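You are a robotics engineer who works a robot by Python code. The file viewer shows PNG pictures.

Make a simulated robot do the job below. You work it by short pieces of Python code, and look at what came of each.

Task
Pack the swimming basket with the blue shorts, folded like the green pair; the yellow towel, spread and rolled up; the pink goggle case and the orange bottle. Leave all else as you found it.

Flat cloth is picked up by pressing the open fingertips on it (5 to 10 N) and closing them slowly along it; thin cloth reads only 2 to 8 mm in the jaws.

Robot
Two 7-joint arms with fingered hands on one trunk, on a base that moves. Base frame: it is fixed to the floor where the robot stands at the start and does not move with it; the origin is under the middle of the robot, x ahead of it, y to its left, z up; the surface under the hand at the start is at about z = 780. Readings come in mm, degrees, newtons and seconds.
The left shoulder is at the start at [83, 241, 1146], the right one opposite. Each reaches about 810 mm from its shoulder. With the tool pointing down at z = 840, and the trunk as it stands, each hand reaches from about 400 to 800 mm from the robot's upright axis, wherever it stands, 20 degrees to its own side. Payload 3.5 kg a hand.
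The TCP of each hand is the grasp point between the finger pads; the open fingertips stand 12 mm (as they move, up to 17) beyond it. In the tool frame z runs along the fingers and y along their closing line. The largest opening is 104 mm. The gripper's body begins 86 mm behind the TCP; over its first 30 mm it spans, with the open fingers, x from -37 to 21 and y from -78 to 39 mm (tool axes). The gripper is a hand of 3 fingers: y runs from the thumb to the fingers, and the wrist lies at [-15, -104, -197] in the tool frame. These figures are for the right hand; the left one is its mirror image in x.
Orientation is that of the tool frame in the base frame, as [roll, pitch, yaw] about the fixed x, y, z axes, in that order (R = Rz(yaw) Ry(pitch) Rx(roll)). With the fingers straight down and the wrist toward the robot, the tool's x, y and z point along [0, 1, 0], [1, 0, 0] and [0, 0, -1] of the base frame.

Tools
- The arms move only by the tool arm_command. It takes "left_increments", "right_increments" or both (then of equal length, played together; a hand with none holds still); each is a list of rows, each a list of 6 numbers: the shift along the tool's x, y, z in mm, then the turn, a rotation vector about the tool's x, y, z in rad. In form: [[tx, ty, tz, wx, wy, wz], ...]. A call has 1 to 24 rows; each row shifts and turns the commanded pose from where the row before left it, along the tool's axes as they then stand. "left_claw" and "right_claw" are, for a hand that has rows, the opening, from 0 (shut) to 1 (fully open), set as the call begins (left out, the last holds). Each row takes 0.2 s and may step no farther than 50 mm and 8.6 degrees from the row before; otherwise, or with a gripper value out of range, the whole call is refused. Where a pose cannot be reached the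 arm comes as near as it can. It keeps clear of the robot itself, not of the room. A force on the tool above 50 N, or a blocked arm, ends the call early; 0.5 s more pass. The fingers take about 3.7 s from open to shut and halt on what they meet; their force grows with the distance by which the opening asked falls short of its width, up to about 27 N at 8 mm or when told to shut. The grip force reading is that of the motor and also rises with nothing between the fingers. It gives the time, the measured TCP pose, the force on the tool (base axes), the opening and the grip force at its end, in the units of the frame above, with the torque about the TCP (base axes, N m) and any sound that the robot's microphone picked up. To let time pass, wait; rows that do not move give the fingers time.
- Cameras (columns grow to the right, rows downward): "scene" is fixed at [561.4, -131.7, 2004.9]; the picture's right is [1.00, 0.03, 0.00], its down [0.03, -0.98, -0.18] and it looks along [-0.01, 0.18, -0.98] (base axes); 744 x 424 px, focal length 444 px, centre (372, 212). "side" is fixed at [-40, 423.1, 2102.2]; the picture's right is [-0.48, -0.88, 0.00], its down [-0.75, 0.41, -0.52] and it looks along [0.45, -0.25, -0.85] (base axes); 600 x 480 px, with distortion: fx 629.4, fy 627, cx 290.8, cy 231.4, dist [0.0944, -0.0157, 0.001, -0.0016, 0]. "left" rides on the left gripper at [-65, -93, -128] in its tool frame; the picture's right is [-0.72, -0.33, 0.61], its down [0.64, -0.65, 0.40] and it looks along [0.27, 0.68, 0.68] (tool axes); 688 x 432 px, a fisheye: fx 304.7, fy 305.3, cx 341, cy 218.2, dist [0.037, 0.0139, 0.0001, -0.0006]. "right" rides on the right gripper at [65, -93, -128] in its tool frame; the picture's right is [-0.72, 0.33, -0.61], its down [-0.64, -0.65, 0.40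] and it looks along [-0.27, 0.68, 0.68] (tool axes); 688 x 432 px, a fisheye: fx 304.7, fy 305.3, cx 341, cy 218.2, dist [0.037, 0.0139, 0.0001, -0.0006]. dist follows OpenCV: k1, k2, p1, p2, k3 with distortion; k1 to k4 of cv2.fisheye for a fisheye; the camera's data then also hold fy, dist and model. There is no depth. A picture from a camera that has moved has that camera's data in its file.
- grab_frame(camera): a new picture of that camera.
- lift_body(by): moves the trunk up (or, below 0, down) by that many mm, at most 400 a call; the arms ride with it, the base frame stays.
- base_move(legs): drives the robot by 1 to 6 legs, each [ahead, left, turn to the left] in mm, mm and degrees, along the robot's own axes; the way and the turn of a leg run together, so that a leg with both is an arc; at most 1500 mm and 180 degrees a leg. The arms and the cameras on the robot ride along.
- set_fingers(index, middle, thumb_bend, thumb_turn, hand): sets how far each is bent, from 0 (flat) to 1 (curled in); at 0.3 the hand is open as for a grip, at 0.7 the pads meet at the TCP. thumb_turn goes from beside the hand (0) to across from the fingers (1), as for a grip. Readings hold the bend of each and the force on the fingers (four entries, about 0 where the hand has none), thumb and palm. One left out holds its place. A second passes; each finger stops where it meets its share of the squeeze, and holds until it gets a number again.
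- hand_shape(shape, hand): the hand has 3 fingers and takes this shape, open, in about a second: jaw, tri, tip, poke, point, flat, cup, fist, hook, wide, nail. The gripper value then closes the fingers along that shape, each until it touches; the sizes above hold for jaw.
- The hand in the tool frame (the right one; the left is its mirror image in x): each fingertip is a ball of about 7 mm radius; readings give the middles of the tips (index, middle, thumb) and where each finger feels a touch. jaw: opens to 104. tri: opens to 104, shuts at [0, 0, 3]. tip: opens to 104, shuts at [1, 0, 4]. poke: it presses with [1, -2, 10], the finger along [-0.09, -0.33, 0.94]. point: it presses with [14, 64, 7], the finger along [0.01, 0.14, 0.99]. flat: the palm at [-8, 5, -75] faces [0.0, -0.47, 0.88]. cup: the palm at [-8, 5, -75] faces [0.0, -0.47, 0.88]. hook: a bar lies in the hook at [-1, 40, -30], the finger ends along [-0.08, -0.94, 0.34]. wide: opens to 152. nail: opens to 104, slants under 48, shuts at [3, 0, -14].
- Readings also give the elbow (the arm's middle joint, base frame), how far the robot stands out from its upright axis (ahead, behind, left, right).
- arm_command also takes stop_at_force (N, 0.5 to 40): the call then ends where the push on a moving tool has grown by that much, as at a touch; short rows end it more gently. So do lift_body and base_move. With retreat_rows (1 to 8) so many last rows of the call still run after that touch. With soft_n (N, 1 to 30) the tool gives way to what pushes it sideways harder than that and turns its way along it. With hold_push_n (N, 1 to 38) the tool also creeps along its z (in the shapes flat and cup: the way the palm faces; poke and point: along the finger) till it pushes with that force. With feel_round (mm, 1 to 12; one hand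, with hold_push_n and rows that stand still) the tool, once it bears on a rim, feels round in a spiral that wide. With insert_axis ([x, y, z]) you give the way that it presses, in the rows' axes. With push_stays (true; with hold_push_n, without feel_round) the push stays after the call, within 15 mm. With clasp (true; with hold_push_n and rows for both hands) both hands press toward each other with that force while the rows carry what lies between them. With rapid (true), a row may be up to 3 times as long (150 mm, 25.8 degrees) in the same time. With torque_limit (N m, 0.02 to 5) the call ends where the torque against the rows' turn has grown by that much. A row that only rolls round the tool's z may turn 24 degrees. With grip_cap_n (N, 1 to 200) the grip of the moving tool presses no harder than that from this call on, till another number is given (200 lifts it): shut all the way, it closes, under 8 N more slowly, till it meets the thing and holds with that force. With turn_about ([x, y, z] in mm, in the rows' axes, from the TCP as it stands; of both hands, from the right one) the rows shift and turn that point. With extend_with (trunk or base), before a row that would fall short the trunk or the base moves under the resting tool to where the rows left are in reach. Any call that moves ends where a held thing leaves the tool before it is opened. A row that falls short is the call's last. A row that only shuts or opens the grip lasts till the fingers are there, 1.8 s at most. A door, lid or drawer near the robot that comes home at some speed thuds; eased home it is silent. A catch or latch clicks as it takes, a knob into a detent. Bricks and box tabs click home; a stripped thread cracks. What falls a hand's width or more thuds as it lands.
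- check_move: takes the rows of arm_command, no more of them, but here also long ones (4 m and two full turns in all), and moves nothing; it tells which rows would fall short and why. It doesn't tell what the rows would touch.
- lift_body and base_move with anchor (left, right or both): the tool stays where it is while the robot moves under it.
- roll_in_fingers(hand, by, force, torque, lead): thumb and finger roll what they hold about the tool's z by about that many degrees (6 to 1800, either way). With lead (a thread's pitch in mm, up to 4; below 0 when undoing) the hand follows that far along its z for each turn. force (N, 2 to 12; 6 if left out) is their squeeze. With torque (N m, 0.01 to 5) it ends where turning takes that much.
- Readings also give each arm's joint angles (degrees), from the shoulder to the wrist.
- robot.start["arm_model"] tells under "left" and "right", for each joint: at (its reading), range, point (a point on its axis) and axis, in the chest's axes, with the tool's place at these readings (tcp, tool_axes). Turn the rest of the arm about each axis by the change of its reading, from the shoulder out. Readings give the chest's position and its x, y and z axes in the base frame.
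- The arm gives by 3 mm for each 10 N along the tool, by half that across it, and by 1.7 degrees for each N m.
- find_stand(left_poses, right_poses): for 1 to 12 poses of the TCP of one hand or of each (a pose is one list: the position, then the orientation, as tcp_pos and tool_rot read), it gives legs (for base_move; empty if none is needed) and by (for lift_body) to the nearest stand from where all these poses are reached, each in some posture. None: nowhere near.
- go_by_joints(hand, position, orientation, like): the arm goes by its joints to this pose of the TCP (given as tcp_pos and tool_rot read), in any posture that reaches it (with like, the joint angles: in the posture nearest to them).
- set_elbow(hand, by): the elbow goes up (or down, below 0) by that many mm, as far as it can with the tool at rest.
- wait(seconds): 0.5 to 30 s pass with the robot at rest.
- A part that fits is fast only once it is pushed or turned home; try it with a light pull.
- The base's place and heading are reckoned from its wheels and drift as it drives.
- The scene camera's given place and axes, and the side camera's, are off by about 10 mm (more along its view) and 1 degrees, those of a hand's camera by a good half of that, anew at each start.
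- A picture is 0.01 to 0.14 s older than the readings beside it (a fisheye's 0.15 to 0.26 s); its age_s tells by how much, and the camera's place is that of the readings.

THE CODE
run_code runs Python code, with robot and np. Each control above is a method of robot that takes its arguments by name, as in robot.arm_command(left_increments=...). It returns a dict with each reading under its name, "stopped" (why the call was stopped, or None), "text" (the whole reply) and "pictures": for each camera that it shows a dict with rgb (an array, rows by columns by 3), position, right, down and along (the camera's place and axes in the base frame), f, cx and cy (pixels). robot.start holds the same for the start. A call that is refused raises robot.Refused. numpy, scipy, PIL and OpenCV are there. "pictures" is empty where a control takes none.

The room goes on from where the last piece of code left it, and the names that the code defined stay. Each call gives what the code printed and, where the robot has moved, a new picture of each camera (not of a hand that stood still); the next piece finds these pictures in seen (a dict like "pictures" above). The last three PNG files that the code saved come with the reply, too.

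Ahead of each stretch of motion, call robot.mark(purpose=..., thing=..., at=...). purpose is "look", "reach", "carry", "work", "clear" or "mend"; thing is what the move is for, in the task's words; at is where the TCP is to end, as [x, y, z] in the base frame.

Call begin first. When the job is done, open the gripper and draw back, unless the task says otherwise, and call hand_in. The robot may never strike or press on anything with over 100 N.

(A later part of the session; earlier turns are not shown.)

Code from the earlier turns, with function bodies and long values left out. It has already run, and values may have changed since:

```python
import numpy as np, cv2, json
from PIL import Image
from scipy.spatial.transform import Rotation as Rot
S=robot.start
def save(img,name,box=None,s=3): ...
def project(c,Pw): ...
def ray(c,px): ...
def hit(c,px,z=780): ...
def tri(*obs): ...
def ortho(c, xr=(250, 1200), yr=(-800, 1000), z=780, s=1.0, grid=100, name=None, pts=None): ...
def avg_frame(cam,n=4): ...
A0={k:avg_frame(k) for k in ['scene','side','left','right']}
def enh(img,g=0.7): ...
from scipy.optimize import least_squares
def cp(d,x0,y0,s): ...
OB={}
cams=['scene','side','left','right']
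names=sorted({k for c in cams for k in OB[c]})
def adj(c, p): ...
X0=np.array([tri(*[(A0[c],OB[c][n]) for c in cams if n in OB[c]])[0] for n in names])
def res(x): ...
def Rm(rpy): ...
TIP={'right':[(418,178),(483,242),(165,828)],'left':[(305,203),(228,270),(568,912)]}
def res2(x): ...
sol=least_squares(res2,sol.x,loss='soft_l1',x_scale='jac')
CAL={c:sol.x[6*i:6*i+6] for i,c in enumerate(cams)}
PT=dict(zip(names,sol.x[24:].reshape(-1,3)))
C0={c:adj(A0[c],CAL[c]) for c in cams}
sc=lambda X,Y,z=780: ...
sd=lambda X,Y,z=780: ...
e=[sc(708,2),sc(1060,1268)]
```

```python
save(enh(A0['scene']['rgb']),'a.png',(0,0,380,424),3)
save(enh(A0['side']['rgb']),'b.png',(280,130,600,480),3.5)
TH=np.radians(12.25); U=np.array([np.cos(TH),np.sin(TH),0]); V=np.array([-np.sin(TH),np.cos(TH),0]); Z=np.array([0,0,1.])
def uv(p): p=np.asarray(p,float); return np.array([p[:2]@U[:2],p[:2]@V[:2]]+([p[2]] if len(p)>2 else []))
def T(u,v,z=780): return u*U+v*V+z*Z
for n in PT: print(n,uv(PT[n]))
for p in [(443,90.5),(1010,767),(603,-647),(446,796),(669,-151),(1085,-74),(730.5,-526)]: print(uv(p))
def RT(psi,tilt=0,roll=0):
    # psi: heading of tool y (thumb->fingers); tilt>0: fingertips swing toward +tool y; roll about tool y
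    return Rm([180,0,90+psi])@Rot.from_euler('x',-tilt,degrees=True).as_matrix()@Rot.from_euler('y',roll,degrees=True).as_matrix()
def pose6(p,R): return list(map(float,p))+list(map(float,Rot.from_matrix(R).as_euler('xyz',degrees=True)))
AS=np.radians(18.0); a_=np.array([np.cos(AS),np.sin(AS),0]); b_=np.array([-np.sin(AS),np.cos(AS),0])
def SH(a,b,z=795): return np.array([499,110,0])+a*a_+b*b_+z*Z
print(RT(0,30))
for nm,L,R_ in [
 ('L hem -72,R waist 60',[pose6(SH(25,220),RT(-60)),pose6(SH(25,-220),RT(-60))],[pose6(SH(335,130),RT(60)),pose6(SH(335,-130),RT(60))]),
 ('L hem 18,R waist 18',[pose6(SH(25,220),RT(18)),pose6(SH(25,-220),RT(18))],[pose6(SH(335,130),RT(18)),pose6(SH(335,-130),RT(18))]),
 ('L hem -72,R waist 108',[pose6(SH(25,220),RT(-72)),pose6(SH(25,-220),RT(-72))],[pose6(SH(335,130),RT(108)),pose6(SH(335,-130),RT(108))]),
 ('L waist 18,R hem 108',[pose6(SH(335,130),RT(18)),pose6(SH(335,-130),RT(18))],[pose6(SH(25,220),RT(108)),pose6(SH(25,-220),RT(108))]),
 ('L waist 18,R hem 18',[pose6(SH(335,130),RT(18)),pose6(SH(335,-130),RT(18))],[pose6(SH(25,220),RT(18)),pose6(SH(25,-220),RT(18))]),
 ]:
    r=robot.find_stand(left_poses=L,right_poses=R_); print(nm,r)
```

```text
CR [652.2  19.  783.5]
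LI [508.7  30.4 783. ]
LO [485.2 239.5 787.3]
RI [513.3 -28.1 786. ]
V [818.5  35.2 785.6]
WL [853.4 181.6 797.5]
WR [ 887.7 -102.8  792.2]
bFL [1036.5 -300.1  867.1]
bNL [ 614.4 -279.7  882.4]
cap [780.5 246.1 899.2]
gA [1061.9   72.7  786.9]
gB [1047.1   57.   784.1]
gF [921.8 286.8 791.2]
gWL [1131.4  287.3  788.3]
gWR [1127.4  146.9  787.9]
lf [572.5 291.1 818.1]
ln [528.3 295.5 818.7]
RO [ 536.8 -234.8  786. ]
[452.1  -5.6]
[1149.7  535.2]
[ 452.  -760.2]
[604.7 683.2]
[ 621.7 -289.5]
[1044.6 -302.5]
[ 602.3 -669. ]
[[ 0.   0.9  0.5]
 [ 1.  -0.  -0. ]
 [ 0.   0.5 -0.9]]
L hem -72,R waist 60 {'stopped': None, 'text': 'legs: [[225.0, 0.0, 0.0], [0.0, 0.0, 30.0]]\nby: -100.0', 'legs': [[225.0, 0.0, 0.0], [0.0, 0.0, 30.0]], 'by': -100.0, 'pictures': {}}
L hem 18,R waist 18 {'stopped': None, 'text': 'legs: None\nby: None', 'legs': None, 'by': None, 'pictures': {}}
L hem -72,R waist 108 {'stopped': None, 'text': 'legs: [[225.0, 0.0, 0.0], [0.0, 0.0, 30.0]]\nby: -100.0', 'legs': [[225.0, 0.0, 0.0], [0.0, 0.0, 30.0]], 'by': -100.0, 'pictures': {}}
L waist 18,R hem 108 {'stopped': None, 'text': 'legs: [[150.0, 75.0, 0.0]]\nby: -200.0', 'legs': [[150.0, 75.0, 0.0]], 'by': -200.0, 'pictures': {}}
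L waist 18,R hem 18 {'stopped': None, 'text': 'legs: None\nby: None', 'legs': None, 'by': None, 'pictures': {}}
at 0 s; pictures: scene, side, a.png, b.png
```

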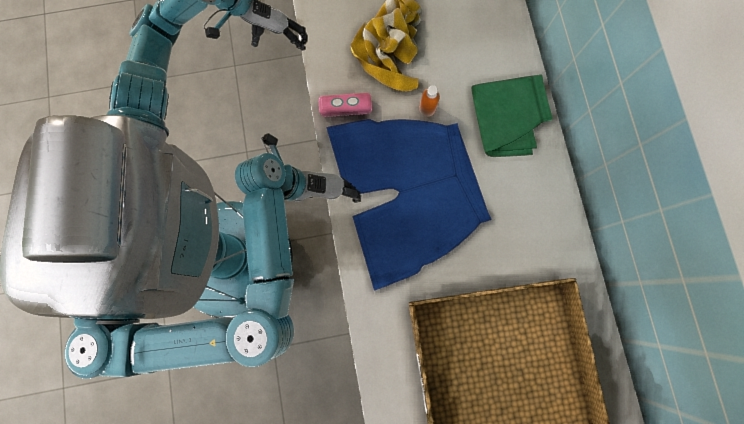

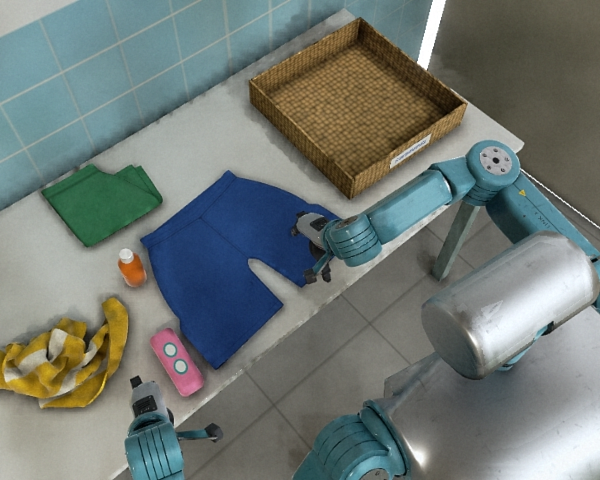

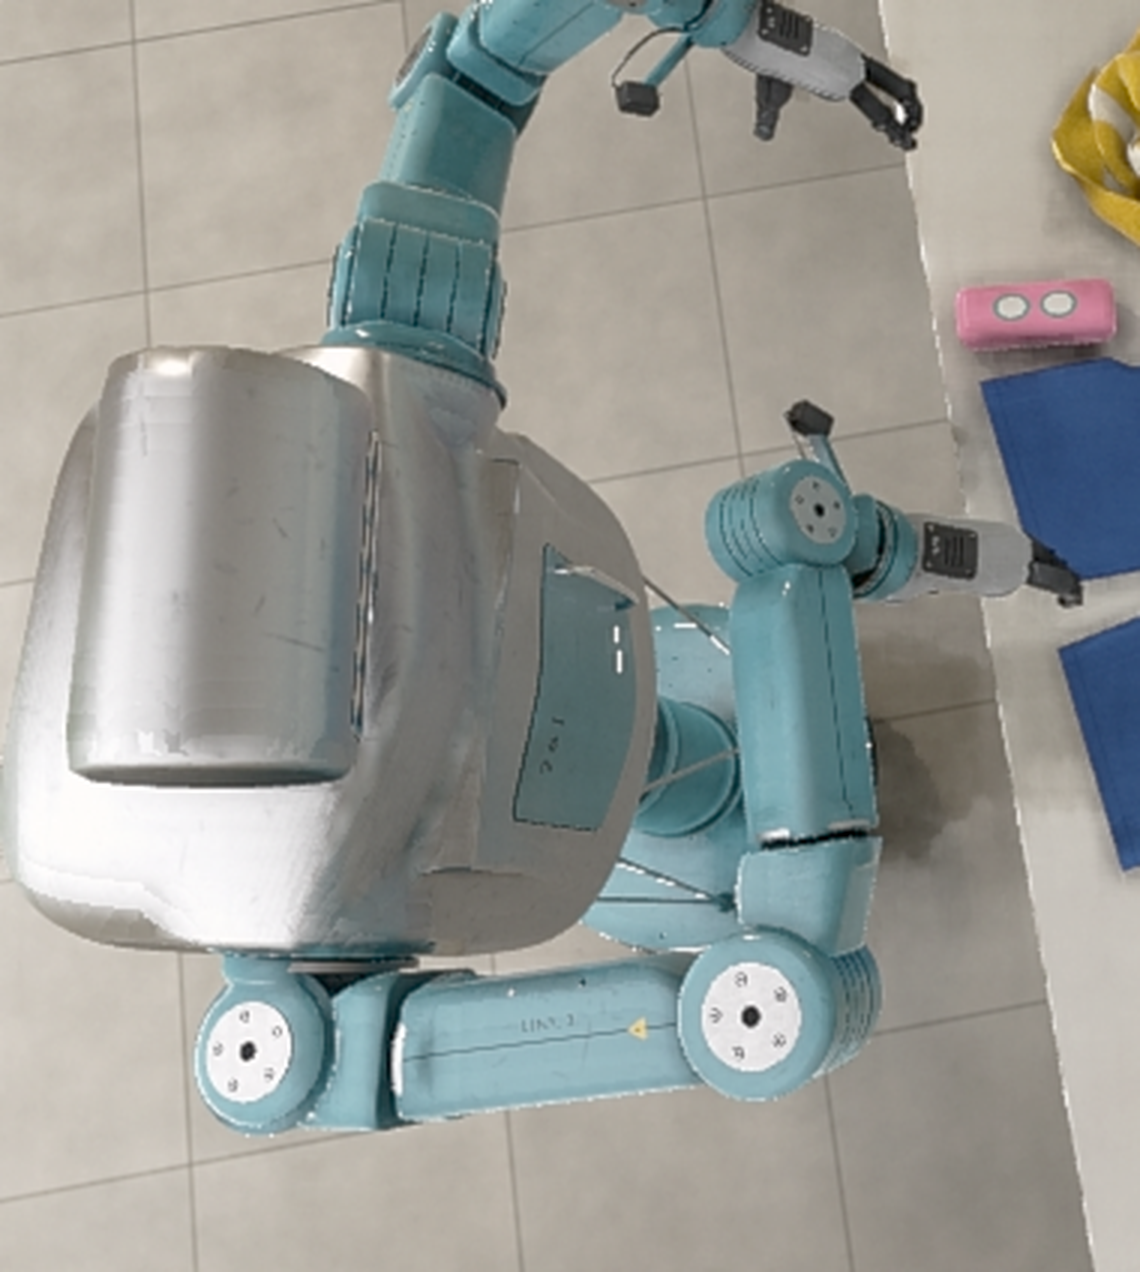

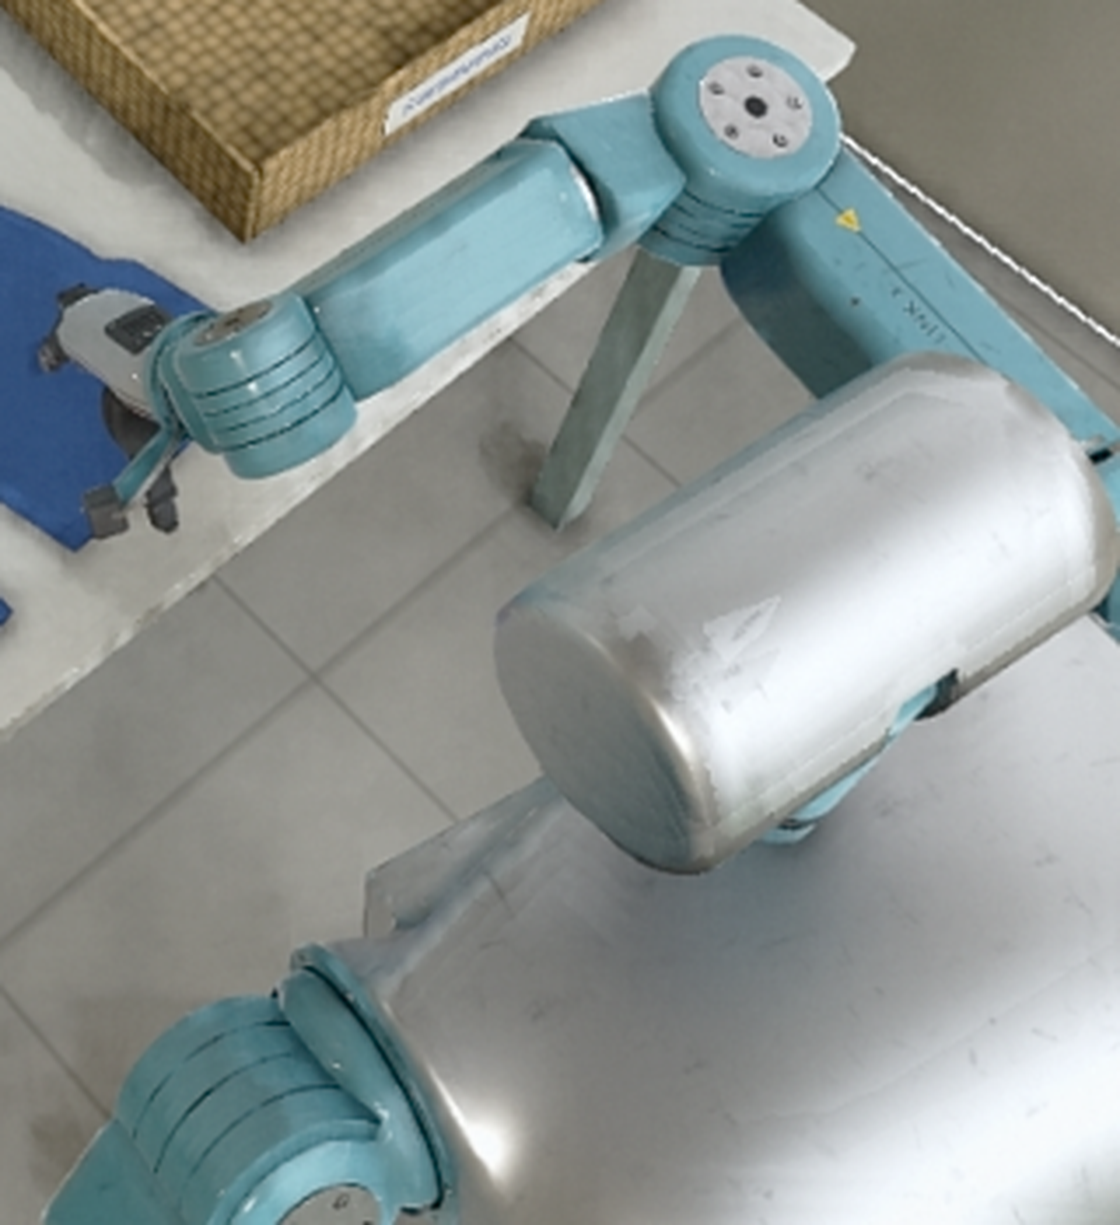

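```python
AM=S['arm_model']
def rodr(ax,t):
    K=np.array([[0,-ax[2],ax[1]],[ax[2],0,-ax[0]],[-ax[1],ax[0],0]]); return np.eye(3)+np.sin(t)*K+(1-np.cos(t))*K@K
MD={h:dict(at=np.array(AM[h]['at']),rng=np.array(AM[h]['range']),pt=np.array(AM[h]['point']),ax=np.array([np.array(a)/np.linalg.norm(a) for a in AM[h]['axis']]),tcp=np.array(AM[h]['tcp']),R=np.array(AM[h]['tool_axes']).T) for h in('left','right')}
def fk(h,q):
    m=MD[h]; R=np.eye(3); t=np.zeros(3); P=[];A=[]
    for i in range(7):
        P.append(R@m['pt'][i]+t); A.append(R@m['ax'][i])
        Ri=rodr(m['ax'][i],np.radians(q[i]-m['at'][i])); t=R@(m['pt'][i]-Ri@m['pt'][i])+t; R=R@Ri
    return R@m['tcp']+t,R@m['R'],np.array(P),np.array(A)
def chest_of(r): return np.array(r['chest position']),np.array(r['chest axes']).T
print(chest_of(S)[1])
def chest_at(x,y,hd,dz=0,pitch=10.2,fw=67):
    Rz=Rm([0,0,hd]); return np.array([x,y,1149.7+dz])+Rz@np.array([fw,0,0]),Rz@Rm([0,pitch,0])
def ik(h,p,R,ch,q0,it=60,marg=4):
    cp_,cR=ch; pl=cR.T@(p-cp_); Rl=cR.T@R; q=np.array(q0,float); m=MD[h]; lo=m['rng'][:,0]+marg; hi=m['rng'][:,1]-marg
    for _ in range(it):
        t,Rc,P,A=fk(h,q); e=np.r_[pl-t,200*Rot.from_matrix(Rl@Rc.T).as_rotvec()]
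        if np.linalg.norm(e)<0.5: break
        J=np.vstack([np.cross(A,t-P).T,200*A.T]); w=np.ones(7)
        for k in range(2):
            Jw=J*w; dq=w*(Jw.T@np.linalg.solve(Jw@Jw.T+100*np.eye(6),e))
            bad=((q<=lo+1e-6)&(dq<0))|((q>=hi-1e-6)&(dq>0))
            if not bad.any(): break
            w[bad]=0
        dq=np.degrees(dq); dq*=min(1,20/max(1e-6,np.abs(dq).max())); q=np.clip(q+dq,lo,hi)
    t,Rc,P,A=fk(h,q)
    return q,np.linalg.norm(e),(cR@P.T).T+cp_
for h in MD:
    t,R,P,A=fk(h,S[h+'_joint angles']); c=chest_of(S); print(c[1]@t+c[0],(c[1]@P.T).T+c[0])
    print(np.linalg.norm(P[3]-P[1]),np.linalg.norm(P[5]-P[3]),R.T@(P[5]-t),R.T@(P[6]-t),R.T@A[6])
    print([ (e,round(np.linalg.norm(np.subtract(*fk(h,[0,10,0,e,0,0,0])[2][[5,1]])))) for e in (2,15,30,60,90,120,144)])
r=robot.check_move(right_increments=[[0,400,0,0,0,0]]); print(r['text'])
r=robot.check_move(right_increments=[[-200,380,225,0,0,0]]); print(r['text'])
```

```text
[[ 1.   0.   0.2]
 [ 0.   1.   0. ]
 [-0.2  0.   1. ]]
[317.8 469.5 993.5] [[  83.4  173.5 1146.2]
 [  83.4  240.5 1146.2]
 [  56.   311.7 1097.5]
 [  11.8  494.4  997.1]
 [  81.4  510.2 1057.7]
 [ 213.5  484.8 1190.8]
 [ 246.6  484.7 1146.9]]
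302.98432272238387 279.83046584746364 [  15.2 -104.5 -197.2] [  15.1  -71.3 -153.3] [-0.  -0.6 -0.8]
[(2, 581), (15, 583), (30, 575), (60, 531), (90, 451), (120, 340), (144, 235)]
[ 464.9   90.  1021.7] [[  83.4 -173.5 1146.2]
 [  83.4 -240.5 1146.2]
 [ 172.6 -238.2 1161.3]
 [ 379.5 -204.  1198.7]
 [ 392.2 -111.8 1208.5]
 [ 359.8   74.4 1218.6]
 [ 393.    74.5 1174.8]]
302.9947029239951 279.8228015540704 [ -15.2 -104.5 -197.3] [ -15.2  -71.4 -153.4] [0.  0.6 0.8]
[(2, 581), (15, 583), (30, 575), (60, 531), (90, 451), (120, 340), (144, 235)]
right hand would fall short: row 1 (row 1: joint 2 at its end (1 is at the shoulder); short by 192.0 mm and 0.0 degrees; no clear posture reaches the last pose from here; it does with the base 300.0 mm ahead and 0.0 to the left; with extend_with the robot looks for a place from which the rows are in reach)
right fingertips at the last pose, as now bent (base frame): [[923.0, 96.0, 1021.0], [924.0, 79.0, 1020.0], [806.0, 90.0, 1021.0]]
right hand would fall short: row 1 (row 1: the arm is stretched; short by 136.0 mm and 0.0 degrees; no clear posture reaches the last pose from here; it does with the base 100.0 mm ahead and 0.0 to the left and the trunk moved by -150.0; with extend_with the robot looks for a place from which the rows are in reach)
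right fingertips at the last pose, as now bent (base frame): [[904.0, -103.0, 795.0], [905.0, -120.0, 794.0], [787.0, -109.0, 796.0]]
at 0 s; pictures: scene, side
```

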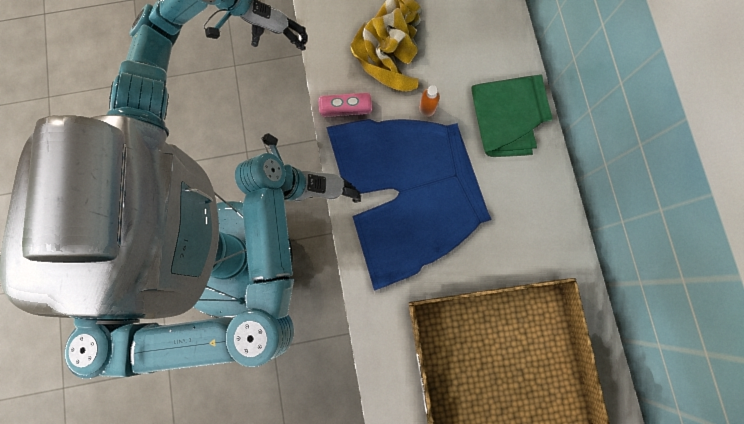

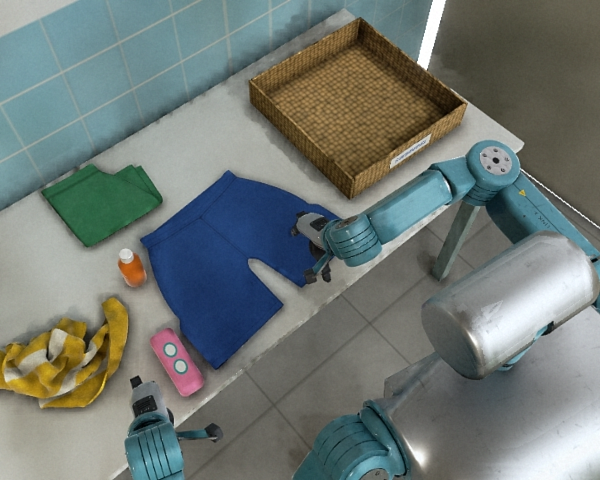

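```python
import time, itertools
# closed-form-ish scan over the elbow swivel, to be fast
def rot_ax(ax,t): return rodr(ax,t)
for h in MD:
    t,R,P,A=fk(h,np.zeros(7)); print(h,t,'\n',P,'\n',A.round(3).tolist(),'\n',R.round(3).tolist())
for z in (950,1000,1050,1100): print(z,hit(C0['scene'],(218,220),z),hit(C0['side'],(385,380),z))
print(tri((C0['scene'],(166,152)),(C0['side'],(385,380))))
for z in (250,300,400):print(hit(C0['scene'],(242,301),z),hit(C0['scene'],(291,255),z),hit(C0['scene'],(228,255),z))
```

```text
left [ -15.3  225.3 -800.3] 
 [[  20.   173.5    0. ]
 [  20.   240.5    0. ]
 [  20.   240.5  -90.5]
 [  48.7  240.5 -301.6]
 [  20.   240.5 -390.7]
 [  19.9  240.5 -580. ]
 [  20.1  240.4 -635. ]] 
 [[0.0, -1.0, 0.0], [1.0, 0.0, 0.0], [0.0, -0.0, 1.0], [-0.0, -1.0, 0.0], [0.0, 0.0, 1.0], [-0.0, -1.0, 0.0], [0.0, 0.0, 1.0]] 
 [[-0.0, 0.799, -0.602], [1.0, -0.0, -0.0], [-0.0, -0.602, -0.799]]
right [ -15.2 -225.5 -800.4] 
 [[  20.  -173.5    0. ]
 [  20.  -240.5    0. ]
 [  20.  -240.5  -90.5]
 [  48.8 -240.6 -301.6]
 [  20.1 -240.6 -390.7]
 [  20.1 -240.7 -580. ]
 [  20.1 -240.7 -635. ]] 
 [[0.0, -1.0, 0.0], [-1.0, 0.0, -0.0], [0.0, -0.0, -1.0], [0.0, -1.0, 0.0], [0.0, -0.0, -1.0], [-0.0, -1.0, 0.0], [-0.0, -0.0, -1.0]] 
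 [[-0.0, 0.799, -0.602], [1.0, -0.0, -0.0], [-0.0, -0.602, -0.799]]
950 [198.4  34.4 950. ] [197.6  80.2 950. ]
1000 [ 215.9   26.6 1000. ] [ 187.2   95.2 1000. ]
1050 [ 233.4   18.7 1050. ] [ 176.9  110.1 1050. ]
1100 [ 250.9   10.9 1100. ] [ 166.5  125.1 1100. ]
(array([ 154.8,  137.5, 1148.3]), [2.6, 2.6])
[  74.5 -167.3  250. ] [251.   14.4 250. ] [  5.3   6.9 250. ]
[  88.5 -166.2  300. ] [259.9  10.3 300. ] [ 21.3   3.  300. ]
[ 116.6 -164.   400. ] [277.8   2.1 400. ] [ 53.3  -4.8 400. ]
at 0 s; pictures: none, as the robot has not moved
```

```python
R0z={h:fk(h,np.zeros(7))[1] for h in MD}
for h in MD:
    u_,_,vt=np.linalg.svd(R0z[h]); R0z[h]=u_@vt
WT={'left':np.array([15.2,-104.5,-197.2]),'right':np.array([-15.2,-104.5,-197.2])}
E0=np.array([28.7,0,-301.6]); F0=np.array([-28.7,0,-278.4])
_q4=np.linspace(12,144,300); _d=np.array([np.linalg.norm(E0+rodr([0,-1,0],np.radians(q))@F0) for q in _q4])
SW=np.radians(np.arange(0,360,5.))
def boxd(P,lo=np.array([-120,-150,-260]),hi=np.array([145,150,80]),rr=60):
    d=np.maximum(np.maximum(lo+rr-P,P-(hi-rr)),0); return np.linalg.norm(d,axis=-1)-rr
def iks(h,p,R,ch):
    """all swivel solutions: q (n,7), margin (deg-like), elbow, wrist"""
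    cp_,cR=ch; s=1 if h=='left' else -1
    Sh=np.array([20,240.5*s,0]); Ww=p+R@WT[h]; W=cR.T@(Ww-cp_)-Sh; Rl=cR.T@R; d=np.linalg.norm(W)
    if d>_d[0] or d<_d[-1]: return None
    q4=np.interp(-d,-_d,_q4); R4=rodr([0,-1,0],np.radians(q4)); W0=E0+R4@F0; n=W/d; n0=W0/np.linalg.norm(W0)
    ax=np.cross(n0,n); Ra=rodr(ax/np.linalg.norm(ax),np.arccos(np.clip(n0@n,-1,1)))
    Ru=Rot.from_rotvec(SW[:,None]*n).as_matrix()@Ra
    e=Rot.from_matrix(Ru).as_euler('YXZ',degrees=True)
    Rw=np.transpose(Ru@R4,(0,2,1))@Rl@R0z[h].T
    w=Rot.from_matrix(Rw).as_euler('ZYZ',degrees=True)
    wrap=lambda a:(a+180)%360-180
    out=[]
    for ee in (e,np.stack([wrap(e[:,0]+180),wrap(180-e[:,1]),wrap(e[:,2]+180)],1)):
        for ww in (w,np.stack([wrap(w[:,0]+180),-w[:,1],wrap(w[:,2]+180)],1)):
            out.append(np.stack([-ee[:,0],s*ee[:,1],s*ee[:,2],np.full(len(SW),q4),s*ww[:,0],-ww[:,1],s*ww[:,2]],1))
    Q=np.vstack(out); El=np.tile(Ru@E0+Sh,(4,1)); rg=MD[h]['rng']
    mg=np.minimum(Q-rg[:,0],rg[:,1]-Q); mg[:,3]=np.minimum(144-Q[:,3],(583-d)/2); mg=mg.min(1)
    Wc=W+Sh
    cl=np.min([boxd(El*(1-t)+Wc*t) for t in (0,.33,.66,1)]+[boxd(El*.6+Sh*.4)],0)-42
    Ew=(cR@El.T).T+cp_
    mg=np.minimum(mg,cl/2); mg=np.minimum(mg,(Ew[:,2]-900)/2)
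    return Q,mg,Ew,Ww
def best(h,p,R,ch,sg=None):
    r=iks(h,p,R,ch)
    if r is None: return -99,None,None,None
    Q,mg,Ew,Ww=r
    if sg is not None: mg=np.where(np.sign(Q[:,5])==sg,mg,-99)
    i=mg.argmax(); return mg[i],Q[i],Ew[i],Ww
for h in MD:
    Q,mg,Ew,Ww=iks(h,np.array(S[h+'_tcp_pos']),Rm(S[h+'_tool_rot']),chest_of(S)); i=np.abs(Q-S[h+'_joint angles']).sum(1).argmin(); print(Q[i],mg[i],Ew[i],best(h,np.array(S[h+'_tcp_pos']),Rm(S[h+'_tool_rot']),chest_of(S))[:3])
t0=time.time()
out=[]
psis={'left':[-90,-72,-50,-25,0,18],'right':[18,40,60,85,108,125]}
for u in (150,190,230):
  for v in (-120,-60,0,60):
    for hd in (-5,12,30,45):
      for dz in (0,-80):
        p=T(u,v); ch=chest_at(p[0],p[1],hd,dz)
        sc_={}
        for h in MD:
            for role,pts in (('hem',[SH(25,220),SH(25,0,980),SH(25,-220)]),('waist',[SH(335,130),SH(335,0,900),SH(335,-130)])):
                sc_[h,role]=[]
                for ps in psis[h]:
                    m=99
                    for q in pts:
                        m=min(m,best(h,q,RT(ps),ch)[0])
                        if m<-10: break
                    sc_[h,role].append(round(m))
        for l,r in (('hem','waist'),('waist','hem')):
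            out.append((min(max(sc_['left',l]),max(sc_['right',r])),u,v,hd,dz,'L'+l,sc_['left',l],sc_['right',r]))
out.sort(key=lambda x:-x[0])
for o in out[:25]: print(o)
print(time.time()-t0)
```

```text
[-22.5  52.6  69.9 134.   78.7 -95.8   8.2] 10.025487912426627 [   4.4  496.6 1004.9] (np.float64(10.025487912426627), array([ -15.8,   51. ,   67. ,  134. ,   77. , -100.5,    7.2]), array([ 19.3, 491.6, 989.2]))
[ 108.7   -1.6  -84.3   97.7 -117.9   99.3  -84.5] 15.687602072899068 [ 380.3 -203.5 1193.7] (np.float64(21.694120881924036), array([116. ,  -1.3, -91. ,  97.7,  68.7, -92.2,  98.8]), array([ 373. , -204.9, 1227.6]))
(12, 230, 0, 12, -80, 'Lwaist', [-99, -99, 11, 22, 17, 10], [-10, -99, -99, 3, 12, 10])
(11, 230, -120, 30, -80, 'Lhem', [15, 18, 11, -3, -99, -99], [-1, 11, 11, 2, -99, -99])
(11, 230, 0, 12, 0, 'Lwaist', [-99, -99, 3, 14, 14, 6], [-11, -99, -99, 3, 11, 10])
(8, 230, -60, 30, 0, 'Lhem', [4, 7, 8, 4, -12, -99], [16, 24, 23, 12, -99, -99])
(8, 230, 60, -5, 0, 'Lwaist', [-99, 10, 26, 35, 33, 25], [-21, -14, -10, 8, 7, 3])
(7, 190, 0, 12, -80, 'Lwaist', [-99, -99, -99, 5, 7, -3], [-99, -99, 2, 11, 12, 10])
(7, 190, 60, -5, 0, 'Lwaist', [-99, -99, 9, 19, 18, 11], [-12, -1, 5, 7, 5, 0])
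(7, 230, 60, 12, -80, 'Lwaist', [-99, -99, -99, 7, 1, -99], [-19, -22, -99, 2, 10, 17])
(6, 190, -60, 30, 0, 'Lhem', [0, 5, 6, 3, -6, -15], [4, 10, 8, -99, -99, -99])
(6, 230, -60, 30, -80, 'Lhem', [4, 6, 6, -1, -99, -99], [20, 27, 31, 21, 3, -99])
(5, 150, 60, -5, -80, 'Lwaist', [-99, -99, -99, 11, 11, 4], [-10, -2, 2, 5, 2, -3])
(5, 190, -60, 30, -80, 'Lhem', [1, 5, 5, 1, -6, -99], [12, 18, 16, 4, -99, -99])
(5, 190, 60, -5, -80, 'Lwaist', [-99, 1, 17, 28, 27, 19], [-11, -3, 2, 5, 4, 0])
(5, 230, -120, 45, 0, 'Lhem', [-2, 3, 5, -1, -10, -18], [26, 34, 35, 26, 10, -99])
(5, 230, 0, 12, -80, 'Lhem', [5, -99, -99, -99, -99, -99], [-1, 7, 9, -99, -99, -99])
(5, 230, 60, -5, -80, 'Lwaist', [3, 19, 35, 34, 29, 29], [-24, -17, -15, 3, 5, 2])
(3, 150, -60, 30, -80, 'Lhem', [-3, 2, 4, 0, -7, -13], [-99, 3, 1, -99, -99, -99])
(3, 150, 60, -5, 0, 'Lwaist', [-99, -99, -99, 3, 3, -99], [-11, -1, 4, 5, 2, -4])
(3, 190, 60, 12, -80, 'Lhem', [1, 3, -99, -99, -99, -99], [9, 15, 9, -99, -99, -99])
(3, 230, -120, 30, 0, 'Lhem', [15, 15, 7, -99, -99, -99], [-99, 3, 3, -99, -99, -99])
(3, 230, -120, 45, -80, 'Lhem', [-3, 1, 3, -6, -14, -21], [30, 31, 35, 35, 18, 3])
(3, 230, 60, 12, 0, 'Lhem', [1, 3, -99, -99, -99, -99], [12, 18, 18, 4, -99, -99])
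(2, 190, 60, 12, 0, 'Lhem', [-1, 2, 2, -99, -99, -99], [3, 6, 1, -99, -99, -99])
(2, 230, 0, 12, 0, 'Lhem', [12, 5, -99, -99, -99, -99], [-10, 2, 2, -99, -99, -99])
(2, 230, 60, 12, -80, 'Lhem', [2, -99, -99, -99, -99, -99], [15, 21, 23, 12, -99, -99])
2.0478312969207764
at 0 s; pictures: none, as the robot has not moved
```

```python
def pathscore(h,poses,ch,q0=None,step=28):
    prev=None; back=[]; Qs=[]; Es=[];Ws=[]
    for p,R in poses:
        r=iks(h,p,R,ch)
        if r is None: return -99,None,None,None
        Q,mg,Ew,Ww=r; k=mg>-12
        if not k.any(): return -50,None,None,None
        Q,mg,Ew=Q[k],mg[k],Ew[k]
        if prev is None:
            val=mg.copy()
            if q0 is not None: val=np.where(np.abs(Q-q0).max(1)<step,val,-99)
            back.append(None)
        else:
            D=np.abs(Q[:,None]-Qs[-1][None]).max(2); M=np.where(D<step,prev[None]-D*0.002,-99); j=M.argmax(1); val=np.minimum(mg,M.max(1))+mg*0.003; back.append(j)
        prev=val; Qs.append(Q); Es.append(Ew); Ws.append(Ww)
    i=prev.argmax(); s=prev[i]; qq=[];ee=[]
    for k in range(len(Qs)-1,-1,-1):
        qq.append(Qs[k][i]); ee.append(Es[k][i])
        if k: i=back[k][i]
    return s,np.array(qq[::-1]),np.array(ee[::-1]),np.array(Ws)
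def segd(a0,a1,b0,b1):
    t=np.linspace(0,1,12)[:,None]; A=a0+(a1-a0)*t; B=b0+(b1-b0)*t; return np.linalg.norm(A[:,None]-B[None],axis=2).min()
def armgap(EL,WL,PL,ER,WR,PR):
    return min(min(segd(a0,a1,b0,b1) for a0,a1 in((el,wl),(wl,pl)) for b0,b1 in((er,wr),(wr,pr))) for el,wl,pl,er,wr,pr in zip(EL,WL,PL,ER,WR,PR))
ts=np.linspace(0,np.pi,13)
def foldposes(a,r,p0,p1,hh): return [(SH(a,r*np.cos(t),795+hh*np.sin(t)),RT(p0+(p1-p0)*t/np.pi)) for t in ts]
out=[]
for u in (190,215,240):
  for v in (-130,-100,-70,-40):
    for hd in (15,22,30,38):
      for dz in (0,-60,-120):
        p=T(u,v); ch=chest_at(p[0],p[1],hd,dz)
        PR=foldposes(340,130,90,115,100); PL=foldposes(22,222,-62,-82,170)
        sr=pathscore('right',PR,ch)
        if sr[0]<0: continue
        sl=pathscore('left',PL,ch)
        if sl[0]<0: continue
        g=armgap(sl[2],sl[3],[p for p,_ in PL],sr[2],sr[3],[p for p,_ in PR])
        out.append((round(min(sl[0],sr[0]),1),u,v,hd,dz,round(sl[0]),round(sr[0]),round(g),sl[1][[0,-1]].round().tolist(),sr[1][[0,-1]].round().tolist()))
out.sort(key=lambda x:-x[0])
for o in out[:14]: print(o)
```

```text
(np.float64(9.9), 240, -130, 38, -60, 10, 14, 284, [[50.0, 57.0, -47.0, 115.0, 97.0, -77.0, -55.0], [78.0, -13.0, -91.0, 92.0, 80.0, -59.0, -18.0]], [[90.0, 6.0, -89.0, 46.0, 92.0, -47.0, -16.0], [86.0, 47.0, -84.0, 73.0, 114.0, -61.0, -61.0]])
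(np.float64(9.5), 240, -100, 30, -120, 13, 9, 246, [[59.0, 75.0, -52.0, 128.0, 107.0, -68.0, -46.0], [91.0, -10.0, -90.0, 97.0, 85.0, -56.0, -5.0]], [[92.0, -4.0, -78.0, 39.0, 88.0, -57.0, -22.0], [86.0, 36.0, -70.0, 66.0, 106.0, -76.0, -60.0]])
(np.float64(9.3), 240, -130, 38, -120, 9, 18, 281, [[73.0, 63.0, -64.0, 117.0, 109.0, -73.0, -52.0], [90.0, -14.0, -89.0, 94.0, 89.0, -58.0, -15.0]], [[96.0, 8.0, -88.0, 50.0, 93.0, -52.0, -12.0], [93.0, 48.0, -85.0, 76.0, 116.0, -66.0, -57.0]])
(np.float64(8.0), 215, -130, 38, -120, 8, 8, 249, [[76.0, 59.0, -66.0, 112.0, 108.0, -73.0, -53.0], [93.0, -15.0, -91.0, 88.0, 96.0, -56.0, -21.0]], [[94.0, 3.0, -83.0, 37.0, 95.0, -55.0, -23.0], [84.0, 43.0, -67.0, 66.0, 106.0, -76.0, -59.0]])
(np.float64(8.0), 240, -70, 30, 0, 8, 9, 252, [[42.0, 66.0, -56.0, 124.0, 88.0, -58.0, -49.0], [66.0, -15.0, -91.0, 84.0, 67.0, -58.0, -17.0]], [[90.0, -2.0, -111.0, 38.0, 121.0, -36.0, -33.0], [80.0, 36.0, -83.0, 59.0, 115.0, -63.0, -75.0]])
(np.float64(7.6), 240, -130, 38, 0, 10, 8, 257, [[44.0, 55.0, -48.0, 109.0, 92.0, -73.0, -62.0], [67.0, -13.0, -91.0, 87.0, 73.0, -60.0, -25.0]], [[84.0, 1.0, -90.0, 36.0, 95.0, -42.0, -25.0], [63.0, 38.0, -52.0, 67.0, 92.0, -71.0, -64.0]])
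(np.float64(7.4), 240, -70, 30, -60, 7, 16, 223, [[41.0, 66.0, -43.0, 129.0, 92.0, -67.0, -43.0], [77.0, -16.0, -90.0, 89.0, 74.0, -59.0, -10.0]], [[85.0, 3.0, -78.0, 48.0, 84.0, -53.0, -21.0], [71.0, 35.0, -53.0, 65.0, 94.0, -80.0, -65.0]])
(np.float64(6.9), 240, -70, 30, -120, 7, 19, 245, [[130.0, 70.0, -131.0, 132.0, 116.0, -45.0, -48.0], [92.0, -16.0, -91.0, 92.0, 86.0, -55.0, -5.0]], [[99.0, 5.0, -95.0, 52.0, 103.0, -49.0, -18.0], [89.0, 41.0, -77.0, 69.0, 113.0, -73.0, -63.0]])
(np.float64(6.1), 215, -70, 30, -120, 6, 9, 196, [[67.0, 67.0, -59.0, 127.0, 102.0, -68.0, -39.0], [92.0, -17.0, -90.0, 86.0, 89.0, -55.0, -12.0]], [[88.0, -2.0, -62.0, 38.0, 76.0, -63.0, -28.0], [81.0, 33.0, -56.0, 57.0, 97.0, -85.0, -66.0]])
(np.float64(6.1), 240, -100, 30, -60, 11, 6, 228, [[39.0, 69.0, -40.0, 126.0, 97.0, -68.0, -50.0], [83.0, -10.0, -94.0, 95.0, 78.0, -53.0, -8.0]], [[86.0, -7.0, -75.0, 33.0, 84.0, -53.0, -28.0], [72.0, 30.0, -52.0, 63.0, 91.0, -80.0, -63.0]])
(np.float64(5.3), 215, -70, 30, -60, 6, 5, 194, [[48.0, 63.0, -49.0, 124.0, 93.0, -68.0, -43.0], [78.0, -17.0, -89.0, 83.0, 77.0, -59.0, -16.0]], [[84.0, -4.0, -67.0, 32.0, -99.0, 56.0, 147.0], [74.0, 30.0, -50.0, 54.0, -89.0, 83.0, 109.0]])
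(np.float64(5.0), 240, -100, 38, 0, 5, 17, 251, [[43.0, 52.0, -49.0, 113.0, 88.0, -72.0, -56.0], [65.0, -18.0, -91.0, 81.0, 70.0, -61.0, -25.0]], [[82.0, 10.0, -87.0, 49.0, 87.0, -42.0, -17.0], [61.0, 43.0, -51.0, 70.0, 94.0, -71.0, -66.0]])
(np.float64(4.7), 215, -130, 38, -60, 8, 5, 231, [[61.0, 56.0, -58.0, 110.0, 100.0, -73.0, -56.0], [79.0, -15.0, -89.0, 85.0, 83.0, -60.0, -24.0]], [[86.0, -1.0, -74.0, 30.0, 86.0, -52.0, -29.0], [70.0, 37.0, -49.0, 63.0, 91.0, -79.0, -63.0]])
(np.float64(4.4), 240, -100, 38, -60, 4, 24, 278, [[55.0, 57.0, -55.0, 119.0, 96.0, -72.0, -50.0], [76.0, -19.0, -90.0, 86.0, 77.0, -61.0, -19.0]], [[91.0, 13.0, -92.0, 57.0, 91.0, -45.0, -11.0], [87.0, 51.0, -86.0, 75.0, 117.0, -61.0, -64.0]])
at 0 s; pictures: none, as the robot has not moved
```

```python
from scipy.spatial.transform import Slerp
from scipy.interpolate import PchipInterpolator, CubicSpline
last=dict(S)
def upd(r,show=True):
    global last
    last.update({k:v for k,v in r.items() if k not in('pictures',)})
    if show: rep(r)
    return r
def rep(r):
    print('t',r.get('t'),'stopped:',r.get('stopped'))
    for h in('left','right'):
        if h+'_tcp_pos' in r: print(' ',h,r[h+'_tcp_pos'],r[h+'_tool_rot'],'F',r[h+'_ft_force'],'open',r[h+'_opening'],'grip',r[h+'_finger_force'],'q',np.round(r[h+'_joint angles']).tolist())
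    known=('left_','right_','t:','trunk travel','robot x','stands out','chest ')
    ex=[l for l in r['text'].split('\n') if not l.startswith(known)]
    if ex: print('  >>',' | '.join(ex))
def cur(h): return np.array(last[h+'_tcp_pos'],float),Rm(last[h+'_tool_rot'])
def incs(p0,R0,poses):
    rows=[]
    for p,R in poses:
        rows.append([float(x) for x in np.r_[R0.T@(p-p0),Rot.from_matrix(R0.T@R).as_rotvec()]]); p0,R0=p,R
    return rows
def dense(wps,n=200):
    P=np.array([w[0] for w in wps],float); Rs=Rot.from_matrix(np.array([w[1] for w in wps]))
    d=np.linalg.norm(np.diff(P,axis=0),axis=1); an=np.degrees((Rs[:-1].inv()*Rs[1:]).magnitude())
    s=np.r_[0,np.cumsum(np.maximum(np.maximum(d,an*4.5),1e-3))]; ss=np.linspace(0,s[-1],n)
    return PchipInterpolator(s,P)(ss),Slerp(s,Rs)(ss)
def ease(n,e=0.25):
    t=(np.arange(n)+.5)/n; w=np.minimum(1,np.minimum(t,1-t)/e*0.8+0.2) if e else np.ones(n); return np.cumsum(w)/w.sum()
def sample(wps,n,e=0.25):
    P,Rs=dense(wps); g=np.linspace(0,1,len(P)); f=ease(n,e); f[-1]=1
    return list(zip(np.stack([np.interp(f,g,P[:,i]) for i in range(3)],1),Slerp(g,Rs)(f).as_matrix()))
def plan(L=None,R=None,step=38,astep=7.5,e=0.25,n=None):
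    W={h:[cur(h)]+list(w) for h,w in(('left',L),('right',R)) if w}
    for k in ([n] if n else range(2,200)):
        ps={h:sample(W[h],k,e) for h in W}; rows={h:incs(*cur(h),ps[h]) for h in W}
        if n or all(np.linalg.norm(r[:3])<=step and np.degrees(np.linalg.norm(r[3:]))<=astep for h in rows for r in rows[h]): break
    return ps,rows
def run(rows,lc=None,rc=None,show=True,**kw):
    n=len(next(iter(rows.values()))); k=int(np.ceil(n/24)); m=int(np.ceil(n/k))
    for i in range(0,n,m):
        a={h+'_increments':rows[h][i:i+m] for h in rows}
        if i==0:
            if lc is not None: a['left_claw']=lc
            if rc is not None: a['right_claw']=rc
        r=upd(robot.arm_command(**a,**kw),show)
        if r['stopped']: break
    return r
def chk(rows):
    n=len(next(iter(rows.values())))
    if n>24:
        k=int(np.ceil(n/24)); new={}
        for h in rows:
            p,R=cur(h); ps=[]
            for r in rows[h]: p=p+R@np.array(r[:3]); R=R@Rot.from_rotvec(r[3:]).as_matrix(); ps.append((p,R))
            new[h]=incs(*cur(h),ps[::-1][::k][::-1])
        rows=new
    t=robot.check_move(**{h+'_increments':rows[h] for h in rows})['text']
    print('\n'.join(l for l in t.split('\n') if 'fingertips' not in l)); return 'fall short' not in t
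def move(L=None,R=None,lc=None,rc=None,step=38,astep=7.5,e=0.25,n=None,check=True,**kw):
    ps,rows=plan(L,R,step,astep,e,n)
    if check and not chk(rows): print('NOT MOVED'); return None
    return run(rows,lc,rc,**kw)
def cam(name,n=3): return adj(avg_frame(name,n),CAL[name])
def mark(purpose,thing,at): robot.mark(purpose=purpose,thing=thing,at=[float(x) for x in at])
p=T(238,-112); print(p); ch=chest_at(p[0],p[1],34,-50)
PR=foldposes(340,130,90,115,100); PL=foldposes(22,222,-62,-82,170)
sr=pathscore('right',PR,ch); sl=pathscore('left',PL,ch); print(sr[0],sl[0]); print(sr[1][::3]); print(sl[1][::3])
m,q,_,_=best('right',SH(320,90,900),RT(85),ch,-1); print(m,q)
q0=np.array(S['right_joint angles'])
for qq in (q,):
  for t in np.linspace(0,1,9):
    tt,R,P,A=fk('right',q0+(qq-q0)*t); print(ch[1]@tt+ch[0],(ch[1]@R)[:,2].round(2).tolist())
```

```text
[256.3 -59.  780. ]
9.6202337716036 10.961839498565196
[[ 86.4  -0.  -82.3  39.2  88.7 -49.1 -22.6]
 [ 89.9   9.5 -74.6  52.7  88.  -60.1 -24.4]
 [ 86.2  24.2 -64.1  67.7  88.8 -70.9 -31.3]
 [ 80.8  36.7 -62.1  73.   96.1 -73.4 -45.5]
 [ 69.2  35.7 -52.2  67.   92.2 -77.2 -61.7]]
[[ 42.   60.8 -41.  119.6  94.7 -73.8 -52.6]
 [ 61.8  50.1 -40.1 127.5 101.9 -87.3 -31.6]
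 [ 82.   23.1 -57.  125.6  95.5 -83.6  -7.2]
 [ 91.   -1.1 -79.7 108.9  86.2 -65.9  -2.6]
 [ 74.1 -12.1 -88.7  91.6  74.2 -61.4 -16.1]]
36.15212338986248 [ 110.5   14.1 -108.1   69.   104.4  -42.4    1.3]
[594.2 277.5 971.7] [0.0, 0.0, -1.0]
[509.8 268.7 944.5] [-0.55, -0.03, -0.83]
[442.4 283.4 981.6] [-0.91, 0.14, -0.39]
[ 435.7  333.6 1051.8] [-0.86, 0.5, 0.09]
[ 504.9  397.4 1104.6] [-0.41, 0.86, 0.32]
[ 623.2  436.5 1102.2] [0.18, 0.97, 0.14]
[ 735.3  425.  1042.8] [0.55, 0.77, -0.33]
[791.  367.8 959.4] [0.47, 0.37, -0.8]
[775.6 294.4 900. ] [-0.0, -0.0, -1.0]
at 0 s; pictures: none, as the robot has not moved
```

```python
def leg_to(x,y,hd):
    x0,y0,h0=last['robot x, y, heading']; d=Rm([0,0,-h0])[:2,:2]@np.array([x-x0,y-y0]); th=np.radians(hd-h0)
    if abs(th)>1e-4:
        M=np.array([[np.sin(th),-(1-np.cos(th))],[1-np.cos(th),np.sin(th)]])/th; d=np.linalg.solve(M,d)
    return [float(d[0]),float(d[1]),float(hd-h0)]
mark('reach','blue shorts',SH(340,130,800))
lg=leg_to(256,-59,34); print(lg)
r=upd(robot.base_move(legs=[lg])); print(r['robot x, y, heading'],r['chest position'],r['stands out'])
if not r['stopped']:
    r=upd(robot.lift_body(by=-50)); print(r['robot x, y, heading'],r['chest position'],r['chest axes'],r['trunk travel left (down, up)'])
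```

```text
[235.31959478227108, -130.43907844662945, 33.9]
t 2.3 stopped: None
  left [269.2, 511.1, 993.4] [180.0, 0.0, 123.5] F [0.2, 1.3, 0.0] open 103.5 grip 0.0 q [-19.0, 52.0, 68.0, 134.0, 78.0, -98.0, 8.0]
  right [601.0, 275.3, 1021.8] [179.8, -0.1, 123.5] F [0.2, 0.0, -0.5] open 103.5 grip 0.2 q [110.0, -2.0, -85.0, 98.0, -117.0, 98.0, -84.0]
[263.5, -60.0, 33.5] [316.1, -20.9, 1149.7] [540.0, 240.0, 560.0, 300.0]
t 3.6 stopped: None
  left [269.2, 510.9, 943.9] [179.9, 0.0, 123.5] F [0.4, 0.4, 0.3] open 103.5 grip 0.0 q [-12.0, 48.0, 71.0, 136.0, 79.0, -104.0, 6.0]
  right [600.7, 275.6, 972.0] [179.7, -0.1, 123.5] F [-0.7, -1.0, -0.6] open 103.7 grip 0.0 q [121.0, -2.0, -91.0, 101.0, -110.0, 93.0, -78.0]
[263.9, -60.0, 33.5] [331.9, -10.8, 1099.1] [[0.8119, 0.537, -0.2289], [-0.5517, 0.8341, 0.0], [0.1909, 0.1262, 0.9735]] [-194.0, 560.0]
at 4 s; pictures: scene, right, left, side
```

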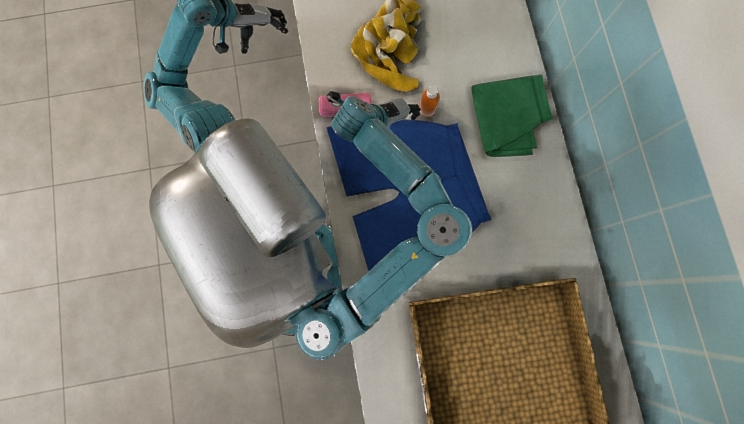

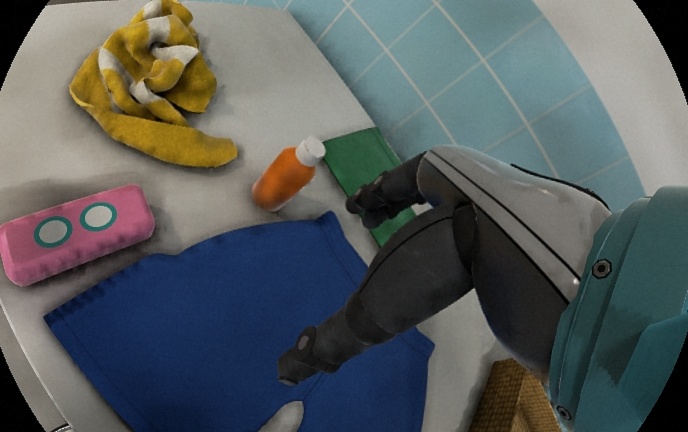

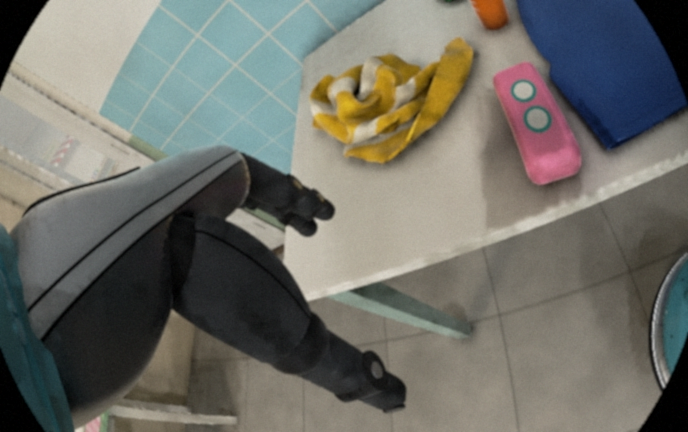

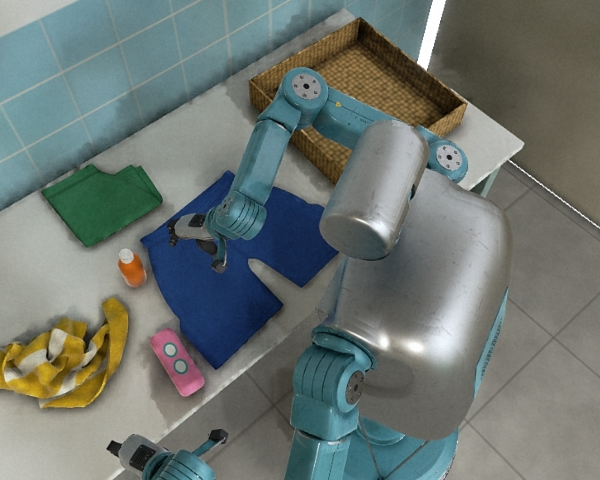

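```python
A1={k:avg_frame(k) for k in cams}
C1={k:adj(A1[k],CAL[k]) for k in cams}
save(enh(A1['right']['rgb']),'a.png',(0,0,460,432),3.2)
save(enh(A1['left']['rgb']),'b.png',(280,0,688,240),3.8)
save(enh(A1['right']['rgb']),'c.png',(55,0,255,180),7)
for h in('left','right'):
    print(h,{n:(project(C1[h],PT[n])).round(1).tolist() for n in ['LO','WL','WR','V','CR','cap','lf','ln','gF','gWL']})
```

```text
left {'LO': [606.5, 148.3], 'WL': [506.5, -16.2], 'WR': [622.3, -73.5], 'V': [588.5, -36.4], 'CR': [667.0, 0.9], 'cap': [465.5, -41.7], 'lf': [521.4, 91.6], 'ln': [535.4, 119.5], 'gF': [445.9, 1.2], 'gWL': [421.5, -23.2]}
right {'LO': [41.5, 316.2], 'WL': [330.1, 209.9], 'WR': [433.6, 344.2], 'V': [367.2, 306.6], 'CR': [299.0, 399.3], 'cap': [312.9, 145.4], 'lf': [96.7, 214.4], 'ln': [50.9, 229.6], 'gF': [317.3, 143.9], 'gWL': [375.6, 125.9]}
at 4 s; pictures: a.png, b.png, c.png
```

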